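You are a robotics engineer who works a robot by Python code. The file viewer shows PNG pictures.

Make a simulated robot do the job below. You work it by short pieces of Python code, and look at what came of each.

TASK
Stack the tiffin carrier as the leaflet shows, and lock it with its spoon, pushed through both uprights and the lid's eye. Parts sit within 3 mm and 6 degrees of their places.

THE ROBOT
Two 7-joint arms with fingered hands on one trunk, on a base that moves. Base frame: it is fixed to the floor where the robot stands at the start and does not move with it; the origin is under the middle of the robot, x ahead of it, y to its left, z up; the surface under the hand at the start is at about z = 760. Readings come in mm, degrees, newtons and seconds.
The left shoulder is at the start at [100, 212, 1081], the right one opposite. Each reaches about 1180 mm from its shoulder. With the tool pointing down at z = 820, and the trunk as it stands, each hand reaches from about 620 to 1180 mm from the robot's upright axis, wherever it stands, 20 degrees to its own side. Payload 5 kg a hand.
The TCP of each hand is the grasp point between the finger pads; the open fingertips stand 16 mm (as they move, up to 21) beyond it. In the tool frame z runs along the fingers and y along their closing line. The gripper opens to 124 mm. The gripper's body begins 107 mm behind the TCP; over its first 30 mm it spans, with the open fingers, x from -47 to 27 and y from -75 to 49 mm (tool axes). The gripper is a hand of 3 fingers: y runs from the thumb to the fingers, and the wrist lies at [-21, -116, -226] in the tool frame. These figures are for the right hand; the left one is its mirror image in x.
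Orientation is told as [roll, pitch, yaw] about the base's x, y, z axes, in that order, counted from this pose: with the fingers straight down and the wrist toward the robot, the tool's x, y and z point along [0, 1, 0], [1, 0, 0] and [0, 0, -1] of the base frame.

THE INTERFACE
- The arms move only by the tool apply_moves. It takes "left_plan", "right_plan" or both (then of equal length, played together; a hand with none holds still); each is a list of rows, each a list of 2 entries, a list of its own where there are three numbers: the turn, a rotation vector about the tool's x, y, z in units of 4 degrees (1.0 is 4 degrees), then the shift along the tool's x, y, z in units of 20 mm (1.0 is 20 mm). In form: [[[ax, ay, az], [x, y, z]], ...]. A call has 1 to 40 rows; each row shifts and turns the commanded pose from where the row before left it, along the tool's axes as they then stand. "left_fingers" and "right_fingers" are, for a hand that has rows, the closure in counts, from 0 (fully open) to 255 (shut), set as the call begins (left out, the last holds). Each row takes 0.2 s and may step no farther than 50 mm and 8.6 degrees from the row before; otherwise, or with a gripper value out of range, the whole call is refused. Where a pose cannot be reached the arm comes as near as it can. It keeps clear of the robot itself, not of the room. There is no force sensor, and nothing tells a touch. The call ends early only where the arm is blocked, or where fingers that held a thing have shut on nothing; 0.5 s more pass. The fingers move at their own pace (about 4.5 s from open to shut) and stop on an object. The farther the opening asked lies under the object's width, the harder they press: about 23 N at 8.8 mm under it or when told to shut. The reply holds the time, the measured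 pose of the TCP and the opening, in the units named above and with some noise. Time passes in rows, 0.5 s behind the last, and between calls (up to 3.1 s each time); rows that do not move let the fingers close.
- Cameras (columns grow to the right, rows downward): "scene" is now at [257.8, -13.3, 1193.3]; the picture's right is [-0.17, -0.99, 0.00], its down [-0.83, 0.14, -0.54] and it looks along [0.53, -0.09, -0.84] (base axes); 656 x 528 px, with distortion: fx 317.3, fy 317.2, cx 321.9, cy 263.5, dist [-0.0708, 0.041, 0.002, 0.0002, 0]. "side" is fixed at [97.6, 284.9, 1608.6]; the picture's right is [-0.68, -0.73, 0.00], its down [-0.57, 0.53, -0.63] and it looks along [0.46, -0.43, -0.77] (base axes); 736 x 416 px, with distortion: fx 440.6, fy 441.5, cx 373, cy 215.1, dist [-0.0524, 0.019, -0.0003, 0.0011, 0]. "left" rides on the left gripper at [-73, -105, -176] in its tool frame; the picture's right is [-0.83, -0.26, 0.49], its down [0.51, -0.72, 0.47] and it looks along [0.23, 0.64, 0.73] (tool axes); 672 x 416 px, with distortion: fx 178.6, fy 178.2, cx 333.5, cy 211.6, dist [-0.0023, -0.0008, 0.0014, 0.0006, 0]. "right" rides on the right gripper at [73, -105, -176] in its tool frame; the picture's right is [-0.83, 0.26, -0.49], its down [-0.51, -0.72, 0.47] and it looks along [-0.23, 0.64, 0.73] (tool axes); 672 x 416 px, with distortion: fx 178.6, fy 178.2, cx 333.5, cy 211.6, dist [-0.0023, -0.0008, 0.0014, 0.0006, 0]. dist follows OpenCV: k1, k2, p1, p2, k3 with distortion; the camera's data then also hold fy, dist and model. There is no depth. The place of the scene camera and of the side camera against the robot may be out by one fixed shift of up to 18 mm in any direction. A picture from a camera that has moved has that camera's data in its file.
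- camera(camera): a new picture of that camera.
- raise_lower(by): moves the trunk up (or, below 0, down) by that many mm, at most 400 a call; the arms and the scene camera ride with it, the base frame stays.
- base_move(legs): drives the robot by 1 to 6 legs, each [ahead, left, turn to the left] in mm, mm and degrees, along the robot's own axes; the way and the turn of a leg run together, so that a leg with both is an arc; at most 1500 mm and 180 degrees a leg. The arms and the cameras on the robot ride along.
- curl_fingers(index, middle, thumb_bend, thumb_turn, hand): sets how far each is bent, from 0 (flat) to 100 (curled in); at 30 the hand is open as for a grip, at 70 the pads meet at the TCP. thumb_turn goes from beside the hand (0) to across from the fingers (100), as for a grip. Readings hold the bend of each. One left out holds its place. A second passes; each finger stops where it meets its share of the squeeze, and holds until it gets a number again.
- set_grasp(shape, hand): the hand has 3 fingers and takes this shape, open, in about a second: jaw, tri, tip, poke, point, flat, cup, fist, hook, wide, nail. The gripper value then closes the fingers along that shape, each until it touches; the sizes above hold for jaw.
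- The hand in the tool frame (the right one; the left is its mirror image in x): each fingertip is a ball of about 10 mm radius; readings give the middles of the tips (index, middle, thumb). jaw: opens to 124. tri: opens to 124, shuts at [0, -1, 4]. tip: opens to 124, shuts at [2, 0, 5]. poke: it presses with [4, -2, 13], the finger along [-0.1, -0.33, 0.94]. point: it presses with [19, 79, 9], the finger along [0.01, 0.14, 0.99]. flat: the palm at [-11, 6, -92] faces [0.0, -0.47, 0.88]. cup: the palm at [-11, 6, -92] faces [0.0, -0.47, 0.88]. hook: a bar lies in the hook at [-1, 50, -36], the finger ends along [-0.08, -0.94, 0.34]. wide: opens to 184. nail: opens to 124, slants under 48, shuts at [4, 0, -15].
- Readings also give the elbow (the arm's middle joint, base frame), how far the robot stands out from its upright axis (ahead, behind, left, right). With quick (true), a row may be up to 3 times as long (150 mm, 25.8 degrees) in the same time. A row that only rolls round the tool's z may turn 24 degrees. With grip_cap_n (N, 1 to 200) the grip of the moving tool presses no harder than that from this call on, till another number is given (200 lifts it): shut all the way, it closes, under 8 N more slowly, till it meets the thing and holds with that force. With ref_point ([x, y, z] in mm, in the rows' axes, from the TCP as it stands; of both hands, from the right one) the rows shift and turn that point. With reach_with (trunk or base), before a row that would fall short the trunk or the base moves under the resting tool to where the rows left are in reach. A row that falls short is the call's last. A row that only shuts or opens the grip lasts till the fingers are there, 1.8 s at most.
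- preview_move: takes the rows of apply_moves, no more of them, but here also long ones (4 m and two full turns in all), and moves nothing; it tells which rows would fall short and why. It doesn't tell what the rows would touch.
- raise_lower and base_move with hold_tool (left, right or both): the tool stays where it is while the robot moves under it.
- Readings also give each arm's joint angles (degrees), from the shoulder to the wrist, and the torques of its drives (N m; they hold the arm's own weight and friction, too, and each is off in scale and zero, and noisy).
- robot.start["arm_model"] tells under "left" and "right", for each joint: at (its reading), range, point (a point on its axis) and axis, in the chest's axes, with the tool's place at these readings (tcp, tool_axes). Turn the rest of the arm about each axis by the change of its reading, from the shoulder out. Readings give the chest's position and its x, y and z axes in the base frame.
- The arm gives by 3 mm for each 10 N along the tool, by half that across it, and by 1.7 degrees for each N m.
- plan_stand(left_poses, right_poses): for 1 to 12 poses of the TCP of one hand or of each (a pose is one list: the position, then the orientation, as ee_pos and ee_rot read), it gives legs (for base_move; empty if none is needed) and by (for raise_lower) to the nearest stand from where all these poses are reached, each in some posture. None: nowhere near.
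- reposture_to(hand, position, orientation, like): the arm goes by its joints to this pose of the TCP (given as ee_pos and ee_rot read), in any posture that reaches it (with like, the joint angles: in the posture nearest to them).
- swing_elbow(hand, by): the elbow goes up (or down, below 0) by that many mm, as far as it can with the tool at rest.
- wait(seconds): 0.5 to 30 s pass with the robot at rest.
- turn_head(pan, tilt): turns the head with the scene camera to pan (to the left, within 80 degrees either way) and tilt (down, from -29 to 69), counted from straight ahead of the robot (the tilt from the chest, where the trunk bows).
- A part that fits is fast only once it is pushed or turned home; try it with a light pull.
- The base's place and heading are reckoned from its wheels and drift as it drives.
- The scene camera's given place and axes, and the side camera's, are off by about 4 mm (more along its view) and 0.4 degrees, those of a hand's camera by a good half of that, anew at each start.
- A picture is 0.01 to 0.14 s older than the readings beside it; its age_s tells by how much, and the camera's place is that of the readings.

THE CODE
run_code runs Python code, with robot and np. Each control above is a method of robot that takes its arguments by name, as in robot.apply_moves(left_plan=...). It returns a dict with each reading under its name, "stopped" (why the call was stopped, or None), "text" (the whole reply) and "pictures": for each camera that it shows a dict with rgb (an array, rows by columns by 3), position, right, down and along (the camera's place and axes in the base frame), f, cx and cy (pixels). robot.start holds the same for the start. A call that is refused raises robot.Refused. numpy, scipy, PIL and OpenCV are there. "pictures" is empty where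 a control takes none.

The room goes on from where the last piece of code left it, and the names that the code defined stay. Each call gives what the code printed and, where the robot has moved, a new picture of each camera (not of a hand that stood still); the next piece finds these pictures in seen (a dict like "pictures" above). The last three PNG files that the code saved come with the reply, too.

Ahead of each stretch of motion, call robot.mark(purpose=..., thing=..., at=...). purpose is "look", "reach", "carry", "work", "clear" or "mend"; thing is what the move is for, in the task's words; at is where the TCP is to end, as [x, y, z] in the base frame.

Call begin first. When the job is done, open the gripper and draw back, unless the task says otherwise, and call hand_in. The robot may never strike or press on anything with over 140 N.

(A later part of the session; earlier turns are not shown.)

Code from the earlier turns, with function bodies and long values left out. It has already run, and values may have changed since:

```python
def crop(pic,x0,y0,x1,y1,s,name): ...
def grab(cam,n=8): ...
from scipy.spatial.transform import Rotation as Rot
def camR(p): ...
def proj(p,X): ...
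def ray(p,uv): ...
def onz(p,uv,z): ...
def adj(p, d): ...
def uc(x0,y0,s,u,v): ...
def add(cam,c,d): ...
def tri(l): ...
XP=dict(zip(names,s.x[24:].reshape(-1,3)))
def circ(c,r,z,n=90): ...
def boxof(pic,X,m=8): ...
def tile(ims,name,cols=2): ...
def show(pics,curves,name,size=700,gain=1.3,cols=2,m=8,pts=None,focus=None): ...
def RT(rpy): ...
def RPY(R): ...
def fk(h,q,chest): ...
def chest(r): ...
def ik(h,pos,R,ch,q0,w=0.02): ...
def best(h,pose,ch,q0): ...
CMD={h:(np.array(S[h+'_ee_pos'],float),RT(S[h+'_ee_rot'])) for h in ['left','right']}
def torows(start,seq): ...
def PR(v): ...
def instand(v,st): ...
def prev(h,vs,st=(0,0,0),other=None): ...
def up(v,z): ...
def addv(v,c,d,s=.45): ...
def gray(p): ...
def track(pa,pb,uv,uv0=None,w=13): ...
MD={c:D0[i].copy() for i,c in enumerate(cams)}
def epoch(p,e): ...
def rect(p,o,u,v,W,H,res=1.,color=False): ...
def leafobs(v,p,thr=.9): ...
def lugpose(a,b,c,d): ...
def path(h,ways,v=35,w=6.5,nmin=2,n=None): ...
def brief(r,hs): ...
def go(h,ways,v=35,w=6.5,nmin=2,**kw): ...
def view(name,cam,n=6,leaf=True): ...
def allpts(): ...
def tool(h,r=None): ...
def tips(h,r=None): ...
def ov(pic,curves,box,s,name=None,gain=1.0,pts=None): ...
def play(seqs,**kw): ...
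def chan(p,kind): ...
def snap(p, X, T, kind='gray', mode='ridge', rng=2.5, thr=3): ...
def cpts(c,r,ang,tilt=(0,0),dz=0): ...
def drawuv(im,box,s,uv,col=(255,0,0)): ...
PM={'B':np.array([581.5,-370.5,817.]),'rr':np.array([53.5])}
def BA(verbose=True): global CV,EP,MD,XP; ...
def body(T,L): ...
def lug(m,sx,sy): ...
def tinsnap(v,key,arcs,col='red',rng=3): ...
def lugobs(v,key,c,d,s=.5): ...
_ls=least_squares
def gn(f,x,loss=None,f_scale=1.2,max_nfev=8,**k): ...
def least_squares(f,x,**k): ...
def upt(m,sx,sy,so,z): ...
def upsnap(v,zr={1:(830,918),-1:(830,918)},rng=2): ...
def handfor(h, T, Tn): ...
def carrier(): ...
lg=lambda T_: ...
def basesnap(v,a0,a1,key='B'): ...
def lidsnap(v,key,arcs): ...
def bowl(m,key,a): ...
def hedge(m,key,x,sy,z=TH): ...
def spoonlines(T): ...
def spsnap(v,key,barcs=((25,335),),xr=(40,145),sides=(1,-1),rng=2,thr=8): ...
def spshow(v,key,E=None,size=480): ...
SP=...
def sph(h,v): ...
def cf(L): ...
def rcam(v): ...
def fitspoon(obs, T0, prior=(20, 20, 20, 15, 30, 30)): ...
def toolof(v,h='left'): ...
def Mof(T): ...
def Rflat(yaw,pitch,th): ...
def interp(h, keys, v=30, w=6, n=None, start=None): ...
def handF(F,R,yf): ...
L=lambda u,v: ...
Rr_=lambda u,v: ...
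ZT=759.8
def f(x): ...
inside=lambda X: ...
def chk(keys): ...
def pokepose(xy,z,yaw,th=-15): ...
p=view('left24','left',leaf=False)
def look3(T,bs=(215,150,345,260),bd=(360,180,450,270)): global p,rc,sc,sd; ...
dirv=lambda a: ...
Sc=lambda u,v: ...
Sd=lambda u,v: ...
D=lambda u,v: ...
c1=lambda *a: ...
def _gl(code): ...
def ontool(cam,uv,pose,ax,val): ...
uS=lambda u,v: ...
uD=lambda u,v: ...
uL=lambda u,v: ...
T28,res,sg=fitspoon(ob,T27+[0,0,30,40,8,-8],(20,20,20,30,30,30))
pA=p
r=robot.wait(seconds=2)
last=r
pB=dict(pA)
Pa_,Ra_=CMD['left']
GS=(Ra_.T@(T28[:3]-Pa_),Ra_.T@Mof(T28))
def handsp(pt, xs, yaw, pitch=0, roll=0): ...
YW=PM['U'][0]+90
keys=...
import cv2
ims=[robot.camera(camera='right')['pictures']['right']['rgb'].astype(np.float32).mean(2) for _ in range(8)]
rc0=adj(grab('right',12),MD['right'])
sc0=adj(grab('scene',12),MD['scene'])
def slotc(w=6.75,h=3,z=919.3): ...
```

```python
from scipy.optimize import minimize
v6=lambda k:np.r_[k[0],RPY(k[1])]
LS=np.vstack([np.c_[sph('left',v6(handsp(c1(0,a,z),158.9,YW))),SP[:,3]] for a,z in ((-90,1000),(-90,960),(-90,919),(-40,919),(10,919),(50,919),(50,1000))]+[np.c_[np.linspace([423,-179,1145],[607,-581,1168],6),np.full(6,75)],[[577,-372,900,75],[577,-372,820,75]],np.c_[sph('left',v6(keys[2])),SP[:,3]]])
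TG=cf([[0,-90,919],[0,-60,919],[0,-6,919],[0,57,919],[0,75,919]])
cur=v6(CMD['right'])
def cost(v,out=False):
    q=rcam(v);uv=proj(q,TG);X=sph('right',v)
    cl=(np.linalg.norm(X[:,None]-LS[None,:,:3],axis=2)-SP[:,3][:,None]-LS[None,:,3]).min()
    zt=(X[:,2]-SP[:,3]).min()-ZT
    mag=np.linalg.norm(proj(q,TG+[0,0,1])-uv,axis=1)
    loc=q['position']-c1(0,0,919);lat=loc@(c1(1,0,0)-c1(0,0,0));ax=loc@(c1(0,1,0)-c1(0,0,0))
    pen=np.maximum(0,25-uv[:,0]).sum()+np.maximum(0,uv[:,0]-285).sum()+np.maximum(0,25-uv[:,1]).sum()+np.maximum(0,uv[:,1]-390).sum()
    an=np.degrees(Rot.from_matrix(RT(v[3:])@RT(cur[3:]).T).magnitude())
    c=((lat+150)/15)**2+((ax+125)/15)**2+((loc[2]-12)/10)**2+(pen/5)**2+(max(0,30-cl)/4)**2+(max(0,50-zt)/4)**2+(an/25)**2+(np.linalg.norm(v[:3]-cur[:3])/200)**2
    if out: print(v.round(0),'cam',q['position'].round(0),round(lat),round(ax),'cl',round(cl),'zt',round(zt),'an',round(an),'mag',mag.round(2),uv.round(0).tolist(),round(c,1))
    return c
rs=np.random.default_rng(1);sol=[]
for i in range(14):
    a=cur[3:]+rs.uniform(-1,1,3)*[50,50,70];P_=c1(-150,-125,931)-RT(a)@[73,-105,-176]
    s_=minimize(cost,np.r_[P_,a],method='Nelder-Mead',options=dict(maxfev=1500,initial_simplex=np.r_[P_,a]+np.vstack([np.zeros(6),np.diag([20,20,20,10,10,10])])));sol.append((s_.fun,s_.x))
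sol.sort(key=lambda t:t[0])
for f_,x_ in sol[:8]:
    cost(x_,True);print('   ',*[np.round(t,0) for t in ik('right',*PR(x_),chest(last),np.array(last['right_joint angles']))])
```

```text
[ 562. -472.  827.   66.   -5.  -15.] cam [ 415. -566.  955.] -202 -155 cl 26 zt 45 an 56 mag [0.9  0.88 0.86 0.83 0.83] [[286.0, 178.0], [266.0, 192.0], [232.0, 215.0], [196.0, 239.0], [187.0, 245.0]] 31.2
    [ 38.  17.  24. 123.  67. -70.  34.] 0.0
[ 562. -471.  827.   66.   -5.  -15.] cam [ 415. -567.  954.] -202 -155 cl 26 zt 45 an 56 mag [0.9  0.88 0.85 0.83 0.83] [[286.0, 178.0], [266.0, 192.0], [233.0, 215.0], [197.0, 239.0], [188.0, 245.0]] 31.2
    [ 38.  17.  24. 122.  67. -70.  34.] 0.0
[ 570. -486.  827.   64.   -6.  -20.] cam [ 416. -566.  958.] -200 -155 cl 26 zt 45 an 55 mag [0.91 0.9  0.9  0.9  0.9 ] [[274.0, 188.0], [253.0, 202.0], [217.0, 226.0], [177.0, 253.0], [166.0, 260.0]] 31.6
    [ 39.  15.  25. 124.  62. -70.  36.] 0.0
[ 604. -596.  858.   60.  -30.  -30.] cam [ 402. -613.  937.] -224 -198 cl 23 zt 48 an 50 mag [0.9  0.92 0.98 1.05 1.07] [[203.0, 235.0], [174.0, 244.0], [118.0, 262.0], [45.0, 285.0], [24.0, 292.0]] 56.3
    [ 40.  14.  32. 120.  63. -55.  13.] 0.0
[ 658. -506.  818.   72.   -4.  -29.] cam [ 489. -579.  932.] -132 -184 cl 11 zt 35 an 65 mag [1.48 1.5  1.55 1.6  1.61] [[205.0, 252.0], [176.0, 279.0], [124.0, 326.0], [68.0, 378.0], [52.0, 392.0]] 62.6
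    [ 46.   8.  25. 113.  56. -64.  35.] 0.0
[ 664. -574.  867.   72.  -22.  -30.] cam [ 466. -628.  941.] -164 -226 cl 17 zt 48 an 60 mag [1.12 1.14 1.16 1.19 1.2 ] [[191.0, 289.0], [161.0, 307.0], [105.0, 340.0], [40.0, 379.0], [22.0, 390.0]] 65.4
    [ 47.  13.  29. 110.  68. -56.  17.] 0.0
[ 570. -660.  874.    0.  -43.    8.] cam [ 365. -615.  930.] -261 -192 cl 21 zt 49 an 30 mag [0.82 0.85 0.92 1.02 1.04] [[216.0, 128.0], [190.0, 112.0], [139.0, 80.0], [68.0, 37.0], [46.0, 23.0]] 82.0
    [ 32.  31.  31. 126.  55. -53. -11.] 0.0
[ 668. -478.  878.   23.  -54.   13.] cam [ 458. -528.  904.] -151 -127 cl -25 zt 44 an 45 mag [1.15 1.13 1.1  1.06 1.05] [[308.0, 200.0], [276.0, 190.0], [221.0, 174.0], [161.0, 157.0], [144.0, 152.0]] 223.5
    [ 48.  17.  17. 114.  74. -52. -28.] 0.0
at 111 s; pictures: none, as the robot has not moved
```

```python
def sppose(k): return k[0]+k[1]@GS[0],k[1]@GS[1]
def tocf(X):
    X=np.atleast_2d(X);o=c1(0,0,0);return np.c_[(X-o)@(c1(1,0,0)-o),(X-o)@(c1(0,1,0)-o),X[:,2]]
keys=[PR([480,-147,835,0,0,-122]),handsp([470,-225,945],38,10,3,-14),handsp([470,-370,992],38,65,0,-7),handsp([545,-535,975],38,94,0,-2),handsp(c1(0,-84,921),158.9,YW),handsp(c1(0,-71,919.3),158.9,YW)]
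seq=interp('left',keys,n=36)
prv=CMD['left']
for k_ in seq:
    o,M_=sppose(k_);X=o+np.outer(np.arange(-23,160,7.),M_[:,0]);L_=tocf(X);H_=tocf(sph('left',v6(k_))[4:])
    cl=np.maximum(np.hypot(L_[:,0],L_[:,1])-62,L_[:,2]-964).min();clh=(np.maximum(np.hypot(H_[:,0],H_[:,1])-62,H_[:,2]-964)-SP[4:,3]).min()
    print(k_[0].round(0),RPY(k_[1]).round(0),'step',round(np.linalg.norm(k_[0]-prv[0])),round(np.degrees(Rot.from_matrix(k_[1]@prv[1].T).magnitude()),1),'cl',round(cl),round(clh),'in',inside(o+44*M_[:,0]).round(0));prv=k_
print(robot.preview_move(left_plan=torows(CMD['left'],seq))['text'])
```

```text
[ 484. -145.  796.] [   0.    0. -126.] step 15 1.2 cl 84 127 in [138.]
[ 482. -146.  812.] [   0.    0. -125.] step 17 1.4 cl 85 126 in [136.]
[ 481. -147.  828.] [   0.    0. -123.] step 16 1.8 cl 87 125 in [135.]
[ 480. -148.  841.] [   0.    0. -121.] step 13 2.2 cl 89 122 in [133.]
[ 479. -150.  853.] [   0.    0. -118.] step 12 2.9 cl 92 118 in [132.]
[ 478. -154.  865.] [   0.    1. -114.] step 13 3.6 cl 94 111 in [131.]
[ 478. -159.  877.] [   0.    2. -110.] step 13 4.3 cl 96 103 in [129.]
[ 477. -166.  888.] [   1.    3. -105.] step 13 5.0 cl 98 94 in [127.]
[ 476. -174.  899.] [   1.    4. -100.] step 14 5.6 cl 100 82 in [124.]
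[ 476. -184.  909.] [  2.   5. -94.] step 14 6.0 cl 102 70 in [122.]
[ 476. -194.  919.] [  2.   7. -88.] step 14 6.3 cl 104 57 in [119.]
[ 475. -205.  927.] [  3.   8. -82.] step 14 6.3 cl 105 45 in [116.]
[ 475. -217.  935.] [  4.   9. -76.] step 14 6.1 cl 104 33 in [113.]
[ 474. -228.  943.] [  5.  10. -70.] step 14 5.6 cl 100 22 in [110.]
[ 474. -240.  950.] [  5.  10. -64.] step 14 5.8 cl 95 11 in [107.]
[ 474. -253.  957.] [  6.  11. -58.] step 15 6.1 cl 89 0 in [104.]
[ 473. -267.  964.] [  6.  12. -52.] step 15 6.3 cl 82 -11 in [101.]
[ 473. -281.  971.] [  6.  13. -45.] step 16 6.5 cl 74 -9 in [97.]
[ 472. -297.  977.] [  7.  14. -39.] step 17 6.5 cl 65 -4 in [93.]
[ 472. -314.  981.] [  7.  14. -32.] step 17 6.4 cl 56 0 in [89.]
[ 472. -331.  985.] [  8.  15. -26.] step 18 6.1 cl 49 3 in [85.]
[ 472. -350.  987.] [  8.  16. -20.] step 19 5.7 cl 42 4 in [81.]
[ 472. -369.  987.] [  9.  16. -15.] step 19 5.1 cl 36 4 in [77.]
[ 476. -393.  987.] [  9.  17. -10.] step 24 5.0 cl 28 2 in [75.]
[ 484. -421.  985.] [ 9. 18. -5.] step 29 5.1 cl 26 0 in [77.]
[ 495. -450.  983.] [ 9. 18. -0.] step 32 4.9 cl 24 -3 in [82.]
[ 508. -478.  980.] [ 9. 19.  4.] step 31 4.5 cl 21 14 in [88.]
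[ 522. -502.  977.] [ 9. 20.  8.] step 28 4.0 cl 17 34 in [97.]
[ 536. -521.  973.] [ 9. 21. 12.] step 24 3.3 cl 14 51 in [106.]
[ 549. -534.  968.] [ 9. 21. 14.] step 19 2.6 cl 9 63 in [116.]
[ 568. -546.  958.] [ 9. 22. 17.] step 24 2.5 cl 1 68 in [132.]
[ 588. -555.  944.] [ 9. 22. 19.] step 27 2.2 cl 7 79 in [150.]
[ 606. -562.  931.] [10. 23. 20.] step 23 1.7 cl 14 90 in [165.]
[ 617. -566.  921.] [10. 23. 21.] step 15 1.0 cl 20 96 in [175.]
[ 620. -567.  917.] [10. 23. 22.] step 6 0.3 cl 22 98 in [178.]
[ 618. -555.  915.] [10. 23. 22.] step 13 0.0 cl 9 85 in [178.]
every row is in reach
left fingertips at the last pose, as now bent (base frame): [[634.0, -558.0, 923.0], [639.0, -545.0, 980.0], [614.0, -562.0, 934.0]]
at 111 s; pictures: scene, side
```

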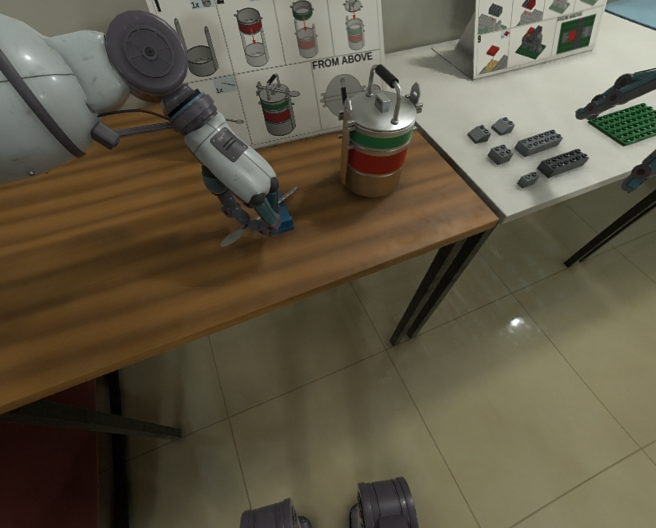

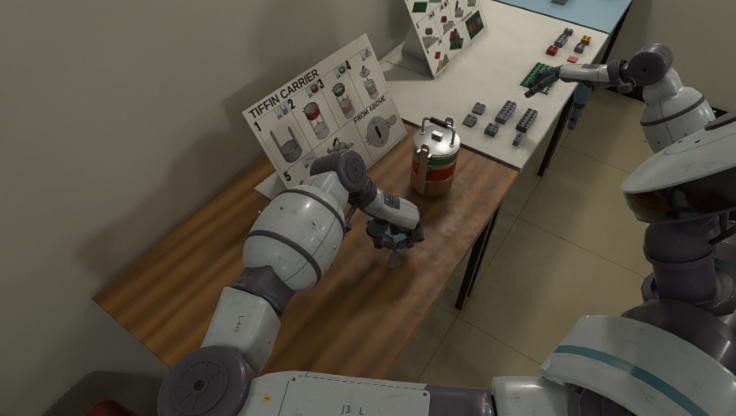

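```python
keys=[PR([480,-147,840,0,0,-122]),handsp([464,-220,958],38,10,3,-14),handsp([462,-370,1000],38,65,0,-7),handsp([540,-548,982],38,94,0,-2),handsp(c1(0,-86,923),158.9,YW),handsp(c1(0,-74,919.3),158.9,YW)]
seq=interp('left',keys,n=38)
robot.mark(purpose='carry',thing='spoon',at=[float(x) for x in seq[-1][0]])
r=play({'left':seq})
def Tof(k):
    o,M_=sppose(k);s_=_ls(lambda a:(Mof(np.r_[o,a])-M_).ravel(),[0,0,np.degrees(np.arctan2(M_[1,0],M_[0,0]))]);return np.r_[o,s_.x]
T29=Tof(CMD['left'])
p,sc,sd,rc=[adj(grab(c_,10),MD[c_]) for c_ in['left','scene','side','right']]
tile([ov(rc,spoonlines(T29),(140,50,280,150),6,None,1.6),ov(sc,spoonlines(T29),(400,50,520,130),7,None,1.3),ov(p,spoonlines(T29),(215,205,395,345),5,None,1.5)],'a.png',2)
```

```text
stopped None t 118.6
left [618.4, -557.2, 914.2] [9.5, 22.6, 21.7] w 2.4 tips [[-6.9, 9.0, -15.1], [12.0, -4.0, -68.7], [-4.0, -14.6, -16.7]] 
  q [136.5, -20.0, -95.0, 50.1, 88.4, -97.7, 85.6] tq [49.89, 4.02, 16.65, -5.25, -0.81, -0.32, -0.01] elb [420.3, -175.7, 1156.9] chest [-26.5, -191.1, 1097.5]
  meas-cmd [ 0.12  0.52 -0.59] [-0.13 -0.33  0.01]
at 119 s; pictures: scene, left, side, a.png
```

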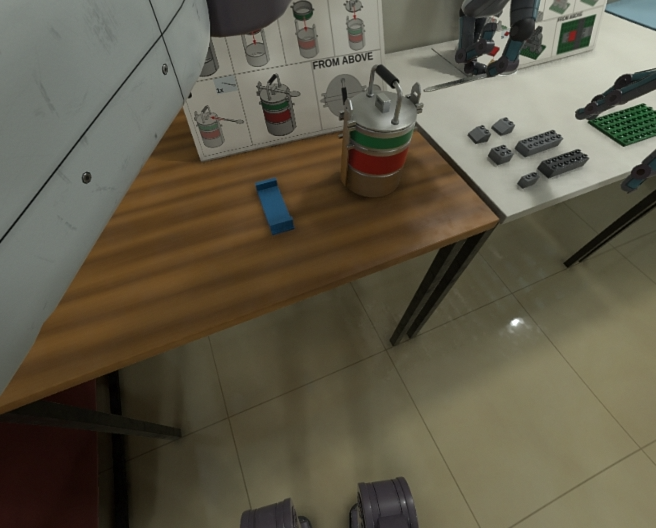

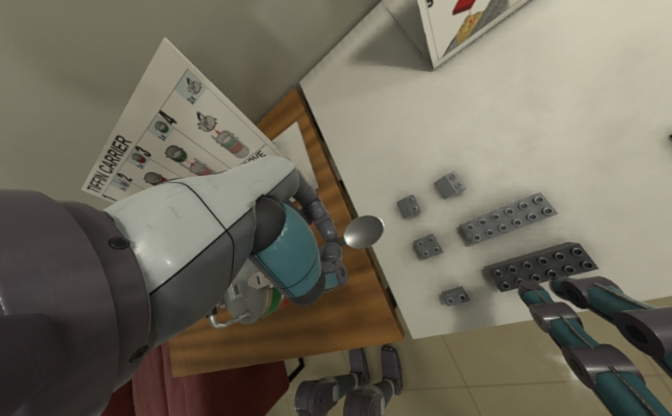

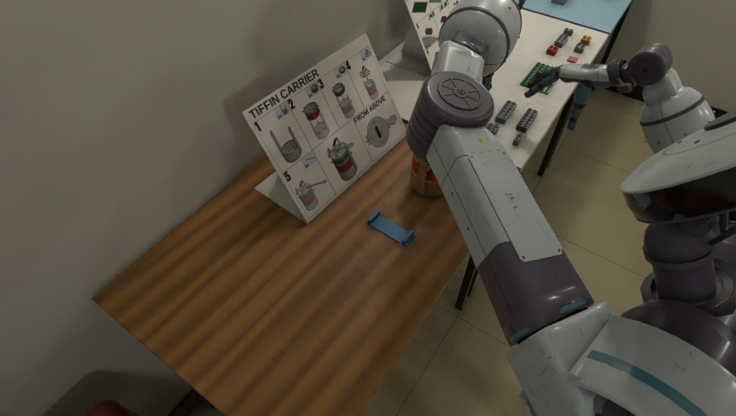

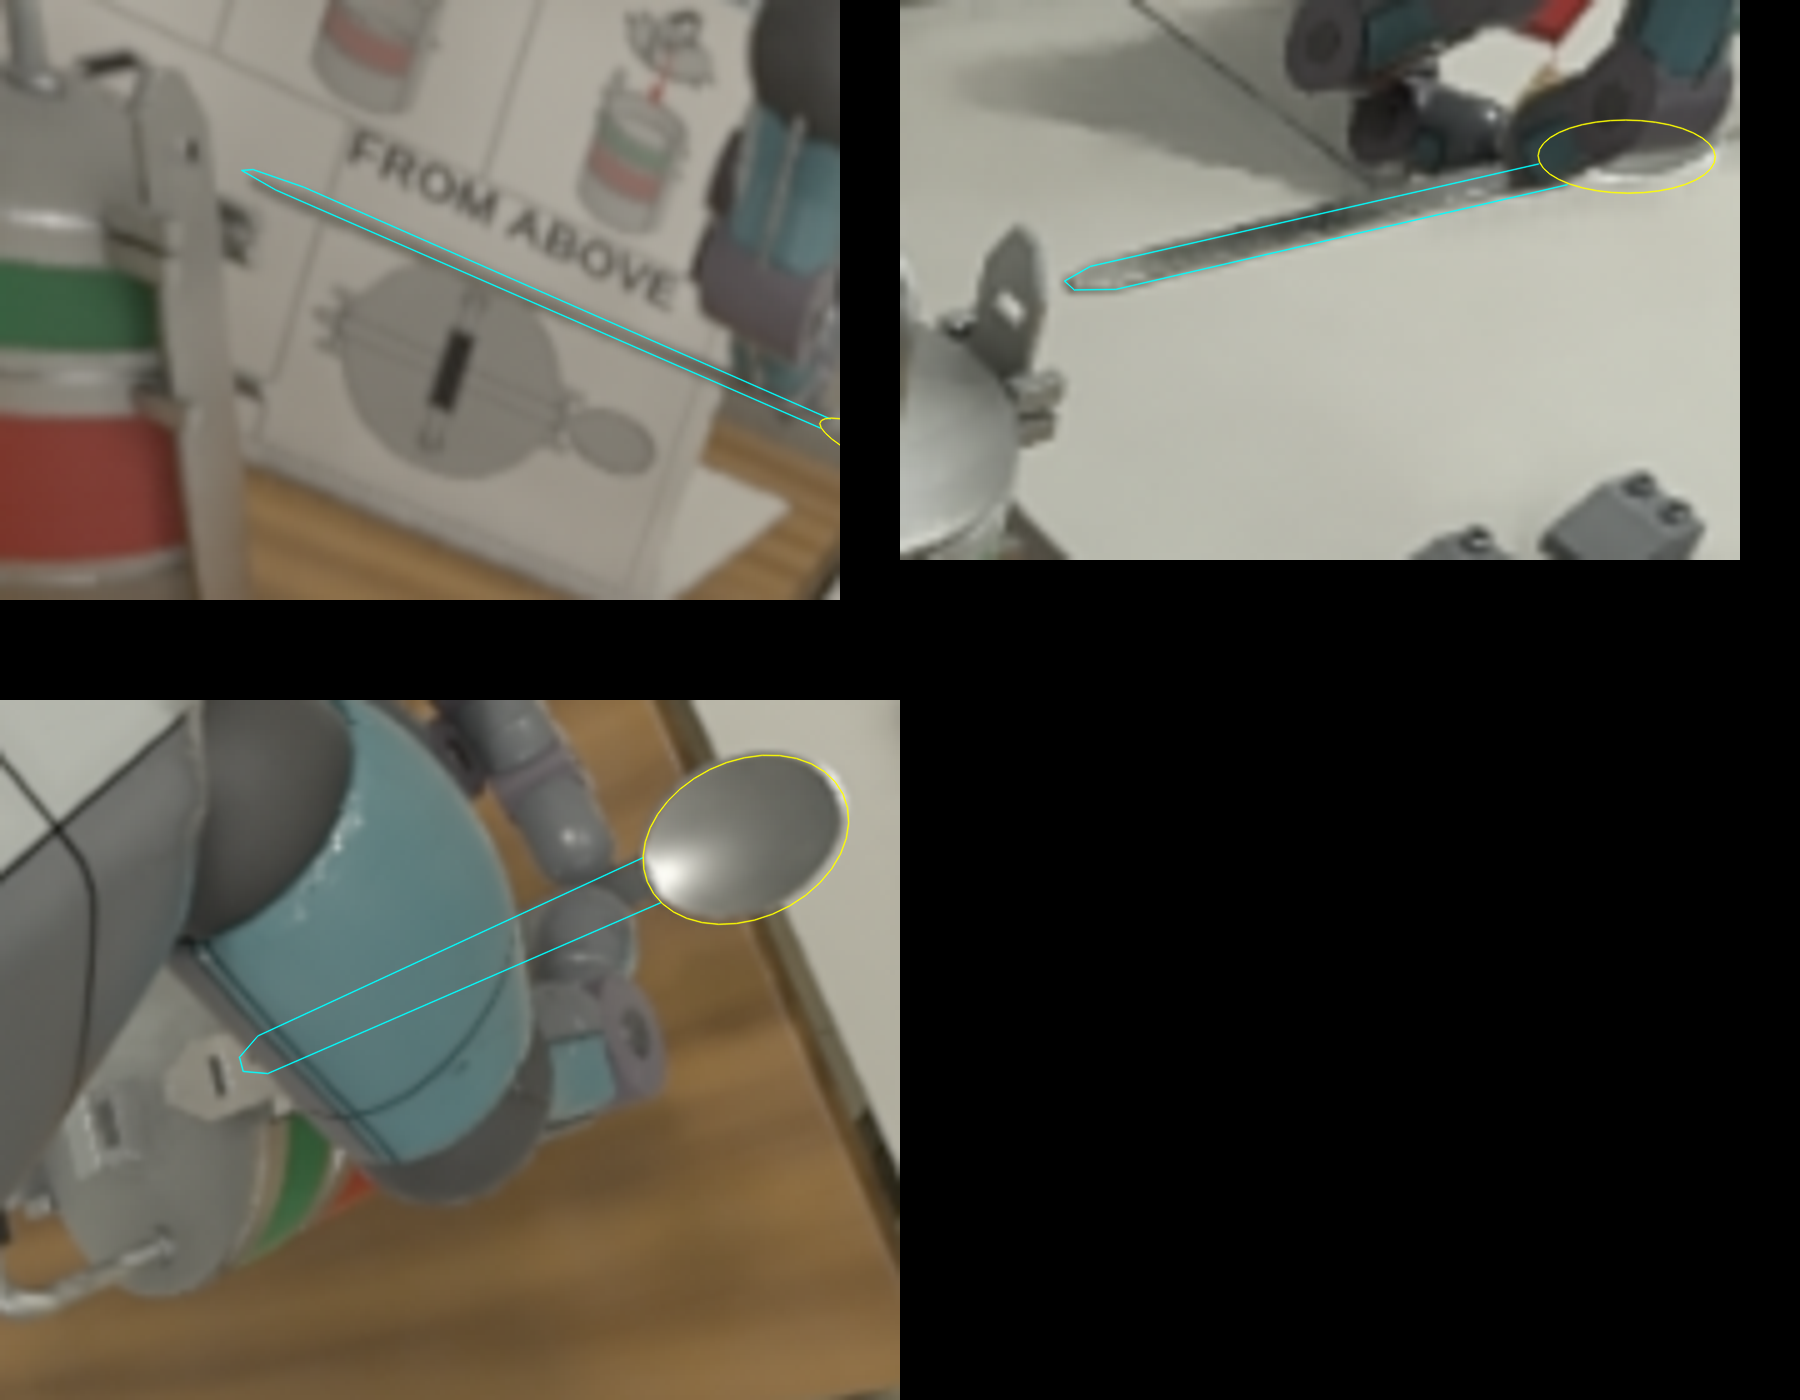

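```python
def enh(pic,box,s,lo=None,hi=None,curves=()):
    q=dict(pic);x0,y0,x1,y1=box;c=pic['rgb'][y0:y1,x0:x1]
    lo=np.percentile(c,.5) if lo is None else lo;hi=np.percentile(c,99.5) if hi is None else hi
    q['rgb']=np.clip((pic['rgb']-lo)/(hi-lo)*255,0,255);return ov(q,list(curves),box,s,None,1.0)
def reg(a,b,box):
    x0,y0,x1,y1=box;w_=np.eye(2,3,dtype=np.float32)
    cv2.findTransformECC(a['rgb'].mean(2)[y0:y1,x0:x1].astype(np.float32),b['rgb'].mean(2)[y0:y1,x0:x1].astype(np.float32),w_,cv2.MOTION_TRANSLATION);return w_[:,2].astype(float)
from scipy.ndimage import shift as ndshift, map_coordinates
def dif(a,b,box):
    t=reg(a,b,box);g=ndshift(b['rgb'],(-t[1],-t[0],0),order=3,mode='nearest');x0,y0,x1,y1=box
    g=g*(a['rgb'][y0:y1,x0:x1].mean((0,1))/g[y0:y1,x0:x1].mean((0,1)));q=dict(a);q['rgb']=a['rgb']-g+128;print('shift',t);return q
drc=dif(rc,rc0,(70,60,180,170))
tile([enh(rc,(155,55,215,100),14),enh(drc,(155,55,215,100),14,70,150),enh(sc,(405,72,465,107),14),enh(p,(222,262,282,302),14)],'a.png',2)
```

```text
shift [-0.19 -0.52]
at 119 s; pictures: a.png
```

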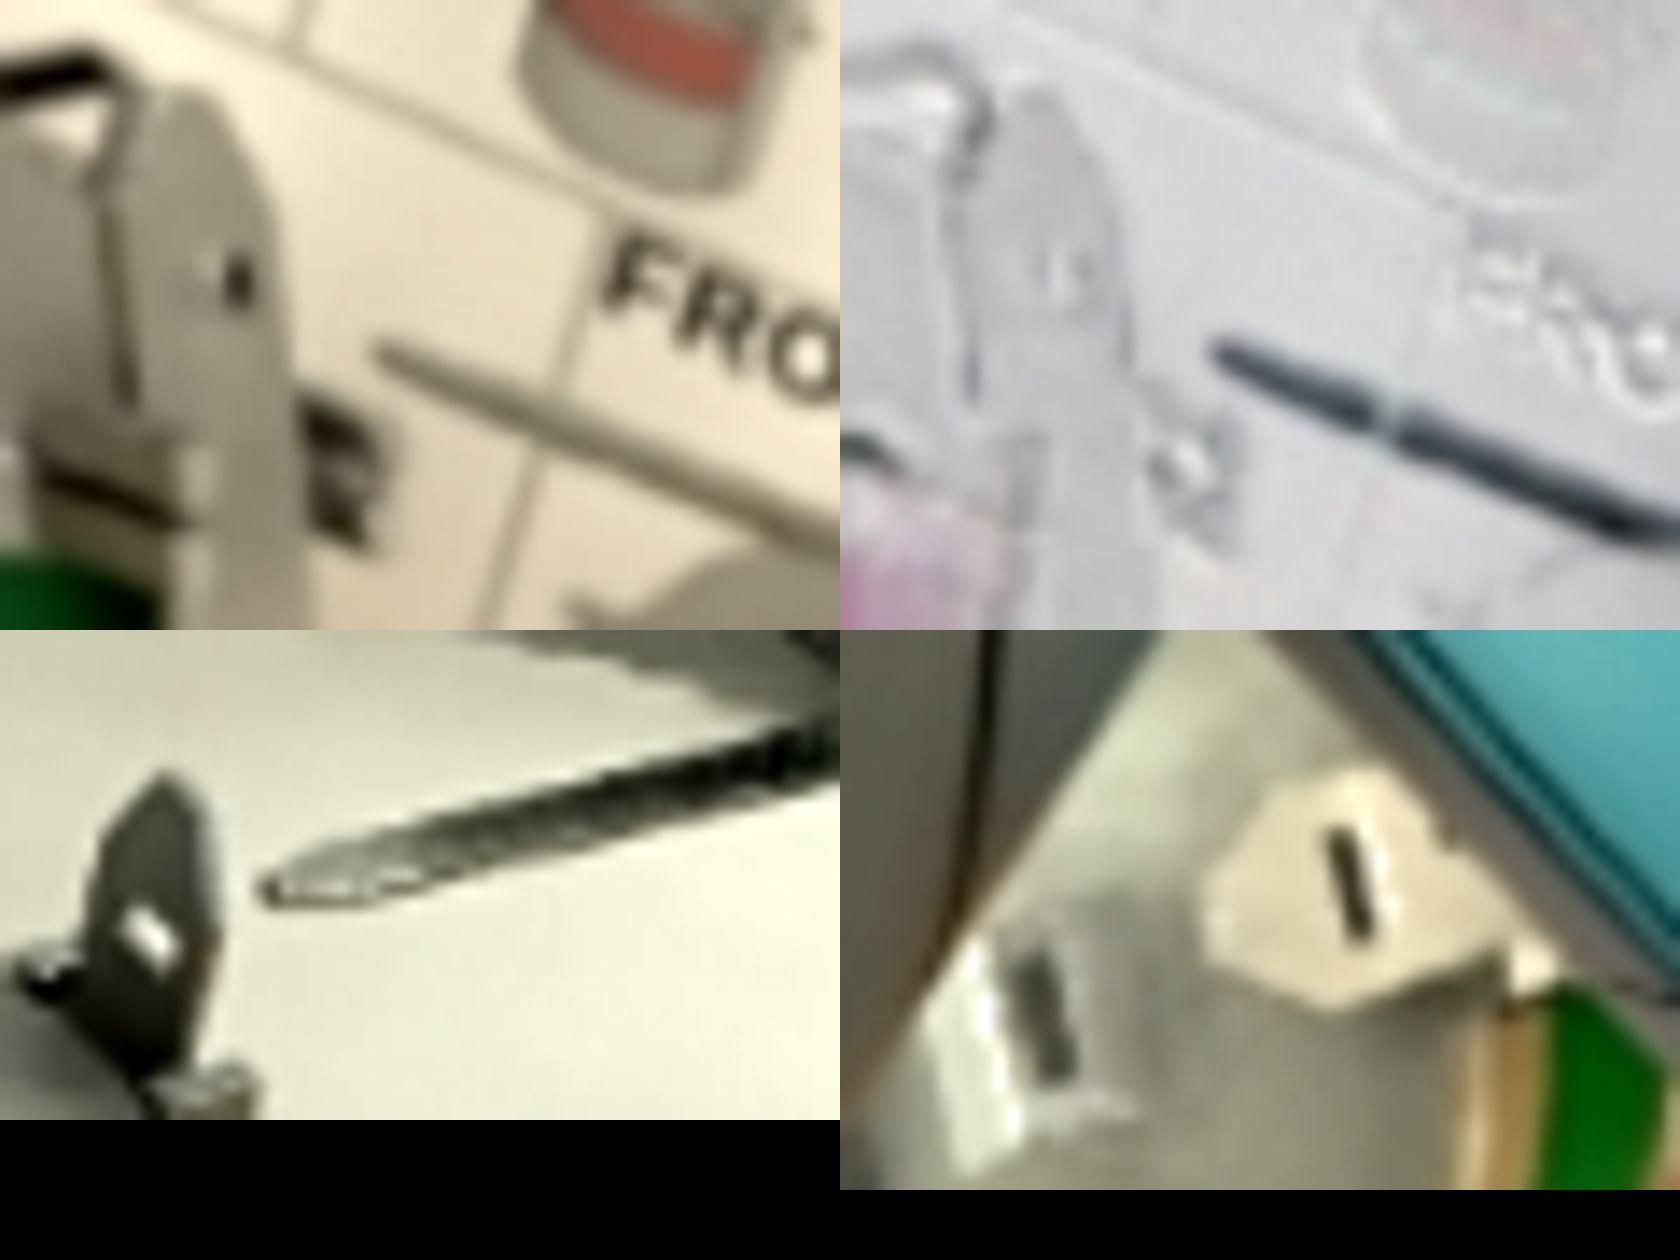

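```python
def oncf(cam,uv,ax,val):
    o=tocf(cam['position'])[0];d=tocf(cam['position']+np.ravel(ray(cam,uv)))[0]-o;return o+d*(val-o[ax])/d[ax]
def blob(pic,uv,sg=1,rad=3.2):
    g=pic['rgb'].mean(2);uv=np.array(uv,float)
    for _ in range(6):
        yy,xx=np.mgrid[-rad:rad+.01:.2,-rad:rad+.01:.2];m=xx**2+yy**2<=rad**2;z=sg*map_coordinates(g,[uv[1]+yy,uv[0]+xx],order=3);b=np.median(z[m]);w=np.maximum(0,z-b-.3*(z[m].max()-b))*m;uv=uv+[(w*xx).sum()/w.sum(),(w*yy).sum()/w.sum()]
    return uv
f1=blob(rc,uc(155,55,14,238,281),-1);f2=blob(sc,uc(405,72,14,152,308),1);f3=blob(p,uc(222,262,14,511,254),-1,6);f4=blob(p,uc(222,262,14,203,390),-1,6.5)
f5=blob(rc,uc(40,5,11,926,555),-1,6.5);f6=blob(rc,uc(40,5,11,305,279),-1)
print(f1,f2,f3,f4,f5,f6)
print('cams',tocf([rc['position'],sc['position'],p['position']]))
print('near slot: right wall',oncf(rc,f1,1,-58.7),oncf(rc,f1,0,5.9),'scene',oncf(sc,f2,1,-58.7),oncf(sc,f2,0,0),'left',oncf(p,f3,1,-58.7),oncf(p,uc(222,262,14,495,195),1,-58.7),oncf(p,uc(222,262,14,525,315),1,-58.7))
print('eye: right',oncf(rc,f5,0,0),oncf(rc,f5,1,-7),'left',oncf(p,f4,1,-7),oncf(p,f4,2,919))
print('far slot wall',oncf(rc,f6,1,58.7),oncf(rc,f6,0,5.9))
print('tip right',oncf(rc,uc(155,55,14,372,347),0,0),'scene',oncf(sc,uc(405,72,14,258,263),0,0))
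def prof(pic,a,lat=0,z0=919,R=7,da=3):
    zs=np.arange(-R,R+.01,.1);g=pic['rgb'].mean(2);o=0
    for d in np.arange(-da,da+.1,.5):
        uv=proj(pic,cf(np.c_[np.full(len(zs),lat),np.full(len(zs),a+d),z0+zs]));o=o+map_coordinates(g,[uv[:,1],uv[:,0]],order=3)
    return z0+zs,o/len(np.arange(-da,da+.1,.5))
def edges2(pic,a,**k):
    z,g=prof(pic,a,**k);d=np.gradient(g);return z[d.argmin()],z[d.argmax()]
for a in (-79,-85,-95,-105,-115,-125,-140,-155,-170):
    e1=edges2(drc,a);e2=edges2(sc,a);print(a,'right',np.round(e1,1),round(np.mean(e1),2),'scene',np.round(e2,1),round(np.mean(e2),2))
```

```text
[171.62  74.8 ] [415.41  93.33] [257.98 279.77] [236.04 289.16] [124.41  55.66] [68.3  30.67]
cams [[-311.9  -268.44 1017.96]
 [-391.55  262.7  1188.75]
 [ -18.54 -290.94 1099.4 ]]
near slot: right wall [  5.75 -58.7  917.57] [  5.9  -58.6  917.53] scene [ -0.65 -58.7  919.08] [  0.   -59.23 918.63] left [  0.06 -58.7  916.84] [  6.4  -58.7  916.91] [ -6.01 -58.7  916.87]
eye: right [  0.    -6.49 917.81] [ -0.61  -7.   918.01] left [  0.6   -7.   917.79] [  0.47  -8.89 919.  ]
far slot wall [  5.25  58.7  917.35] [  5.9   59.37 917.14]
tip right [  0.   -74.3  918.91] scene [ -0.   -72.48 920.9 ]
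-79 right [916.8 920.2] 918.5 scene [917.5 919.5] 918.5
-85 right [916.6 921. ] 918.8 scene [916.3 925.2] 920.75
-95 right [916.7 921.5] 919.1 scene [916.1 925.5] 920.8
-105 right [916.9 921.8] 919.35 scene [916.9 925.4] 921.15
-115 right [917.4 921.9] 919.65 scene [916.8 925.5] 921.15
-125 right [916.5 922.8] 919.65 scene [917.1 925.9] 921.5
-140 right [917.4 922.4] 919.9 scene [917.2 926. ] 921.6
-155 right [917.7 922.6] 920.15 scene [917.9 922.7] 920.3
-170 right [918.3 922.7] 920.5 scene [917.8 925.7] 921.75
at 119 s; pictures: none, as the robot has not moved
```

```python
def bowlfit(pic,T,thr=6):
    m=dict(PM);m['_']=T;a=np.arange(30,331,10.);X,Tg=bowl(m,'_',a);e=snap(pic,X,Tg,'gray','edge',1.5,thr);return e[:,1:3]
eA=bowlfit(pA,T28);eB=bowlfit(p,T29)
cA=cv2.fitEllipse(eA.astype(np.float32));cB=cv2.fitEllipse(eB.astype(np.float32));print(cA,cB)
print(oncf(p,cB[0],2,922.5), 'tip',oncf(p,uc(235,190,6,172,522)+np.array(cB[0])-cA[0],2,919.7))
i1=enh(p,(338,208,392,254),12);drawuv(i1,np.array((338,208,392,254)),12,eB,(255,0,0))
i2=enh(pA,(338,208,392,254),12);drawuv(i2,np.array((338,208,392,254)),12,eA,(255,0,0))
tile([i1,i2,enh(pA,(250,264,280,290),20,curves=spoonlines(T28)),enh(p,(250,264,280,290),20,60,170,curves=spoonlines(T29)),enh(rc,(255,95,320,150),10,curves=spoonlines(T29))],'a.png',2)
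```

```text
((363.4610290527344, 231.86509704589844), (30.733123779296875, 44.02078628540039), 65.08939361572266) ((363.3013000488281, 231.68032836914062), (31.70354461669922, 40.466182708740234), 64.39757537841797)
[   0.32 -234.52  922.5 ] tip [  1.28 -73.88 919.7 ]
at 119 s; pictures: a.png
```

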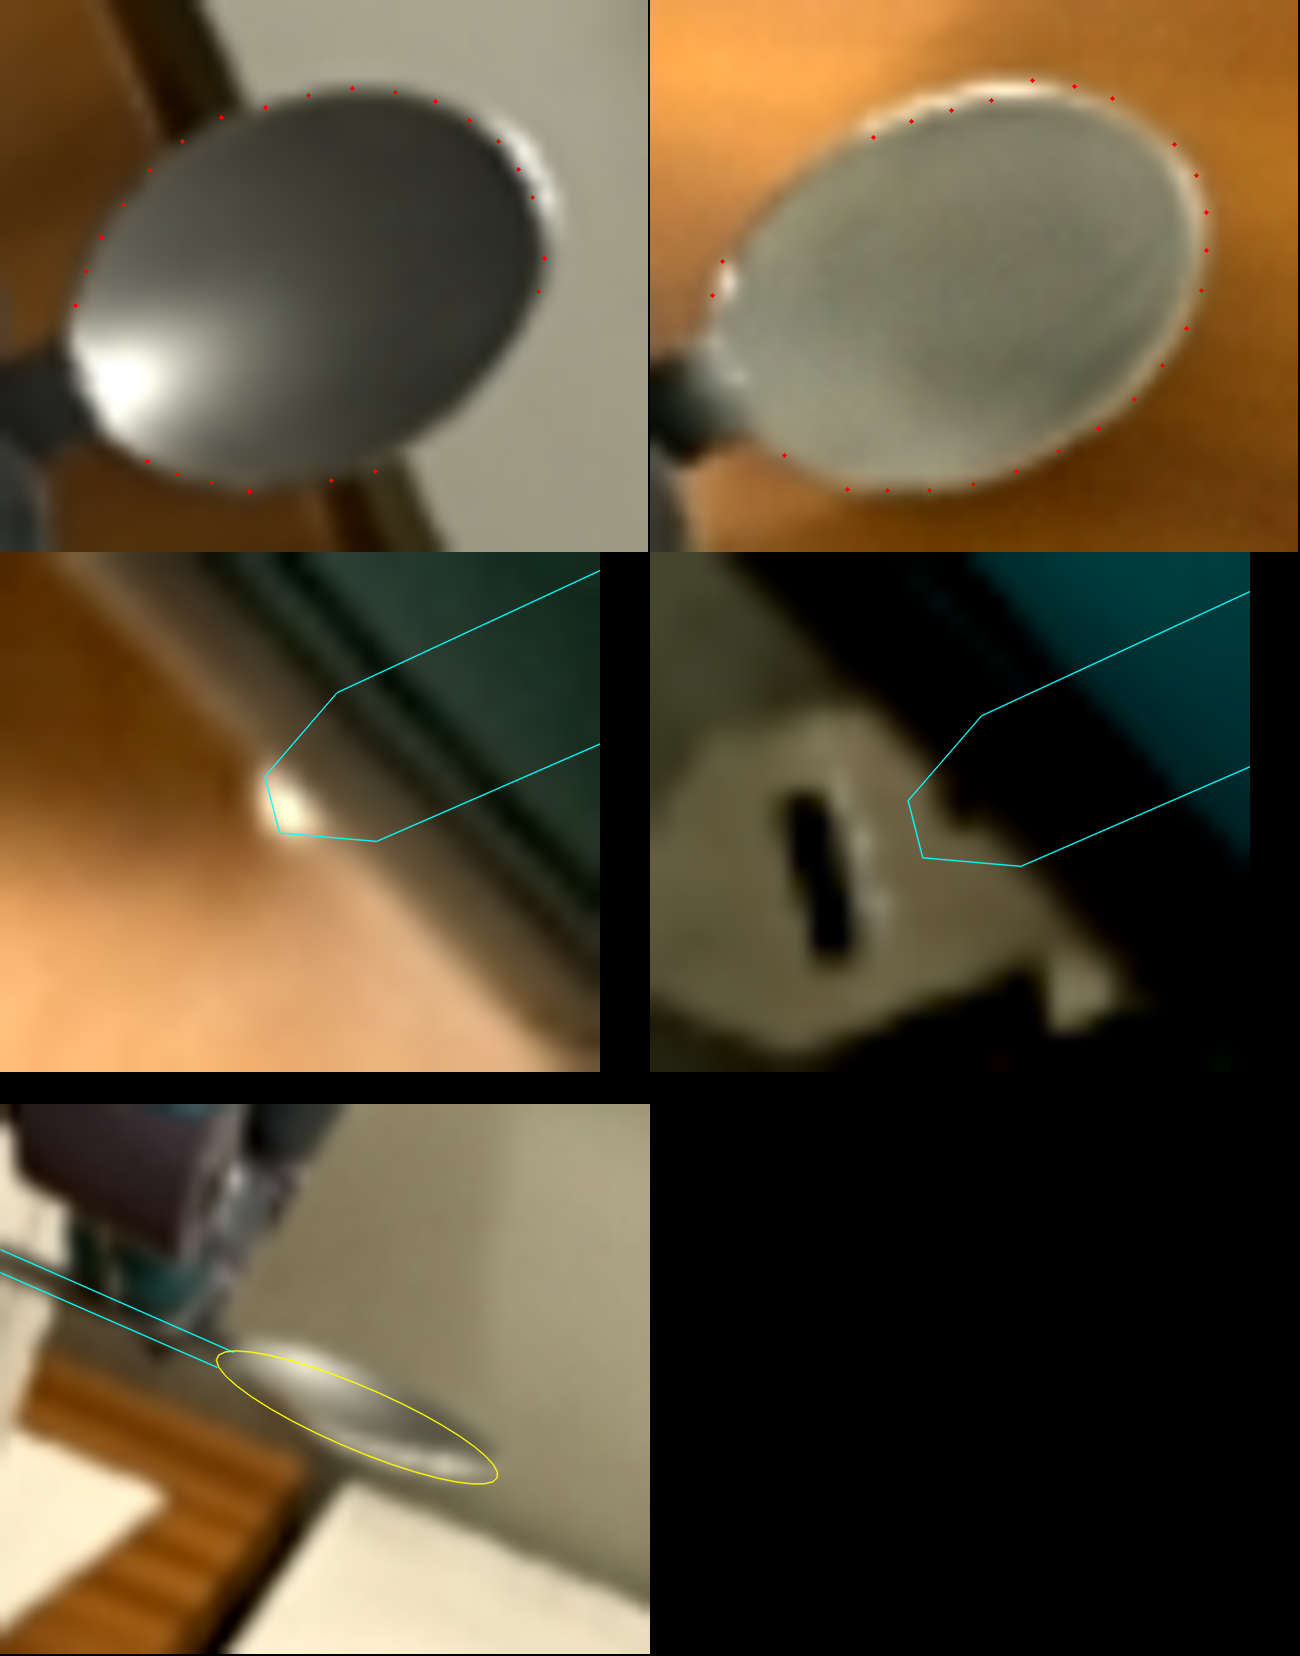

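```python
ZS=917.6
def setGS(tip,bw,roll=0):
    global GS
    t_,b_=c1(*tip),c1(*bw);d=(t_-b_)/np.linalg.norm(t_-b_)
    M_=Rot.from_euler('ZYX',[np.degrees(np.arctan2(d[1],d[0])),-np.degrees(np.arcsin(d[2])),roll],degrees=True).as_matrix();Pa_,Ra_=CMD['left']
    GS=(Ra_.T@(t_-158.9*d-Pa_),Ra_.T@M_)
setGS((1.6,-73.5,ZS+.7),(0.2,-232.4,ZS+3.9))
seq=interp('left',[handsp(c1(0,-64.5,ZS),158.9,YW)],n=4)
robot.mark(purpose='work',thing='spoon',at=[float(x) for x in seq[-1][0]])
r=play({'left':seq})
def meas(AX,nb=10):
    global p,sc,rc,drc
    p,sc,rc=[adj(grab(c_,nb),MD[c_]) for c_ in['left','scene','right']];drc=dif(rc,rc0,(70,75,165,170))
    print('eye(right)',oncf(rc,blob(rc,f5,-1,6.5),0,0),'slot wall',oncf(rc,blob(rc,f1,-1),0,5.9),'far wall',oncf(rc,blob(rc,f6,-1),0,5.9),'slot(scene)',oncf(sc,blob(sc,f2,1),0,0))
    for a in AX:
        e1=edges2(drc,a,z0=ZS,R=6);e2=edges2(sc,a);print(a,'right',np.round(e1,1),round(np.mean(e1),2),'scene',np.round(e2,1),round(np.mean(e2),2))
meas((-75,-80,-85,-95,-105,-115,-125,-140,-155,-165))
tile([enh(rc,(155,55,215,100),14),enh(drc,(155,55,215,100),14,70,150),enh(sc,(405,72,465,107),14),enh(p,(222,262,282,302),14)],'a.png',2)
```

```text
stopped None t 119.7
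left [615.2, -548.4, 911.0] [11.1, 22.7, 22.6] w 2.4 tips [[-6.9, 9.0, -15.1], [12.0, -4.0, -68.7], [-4.0, -14.6, -16.7]] 
  q [136.4, -19.5, -95.2, 50.9, 88.5, -99.0, 86.1] tq [48.57, 3.95, 15.43, -4.82, -0.99, -0.49, 0.03] elb [423.1, -174.3, 1162.5] chest [-26.5, -191.3, 1097.5]
  meas-cmd [-0.58  0.57 -0.74] [ 0.23 -0.02 -0.07]
shift [-0.04 -0.25]
eye(right) [  0.    -5.91 917.97] slot wall [  5.9  -58.6  917.89] far wall [  5.9   59.61 917.55] slot(scene) [  0.   -58.36 919.14]
-75 right [915.  919.4] 917.2 scene [914.9 916.9] 915.9
-80 right [915. 920.] 917.5 scene [914.  915.9] 914.95
-85 right [915.1 920.1] 917.6 scene [913.9 923. ] 918.45
-95 right [915.1 920. ] 917.55 scene [914.2 922.6] 918.4
-105 right [915. 920.] 917.5 scene [914.2 922.9] 918.55
-115 right [915.  920.6] 917.8 scene [914.5 922.9] 918.7
-125 right [914.7 917.6] 916.15 scene [914.  922.9] 918.45
-140 right [915.  920.1] 917.55 scene [914.4 923.2] 918.8
-155 right [915.1 919.9] 917.5 scene [914.3 919.7] 917.0
-165 right [915.4 920. ] 917.7 scene [914.5 917.9] 916.2
at 120 s; pictures: scene, left, side, a.png
```

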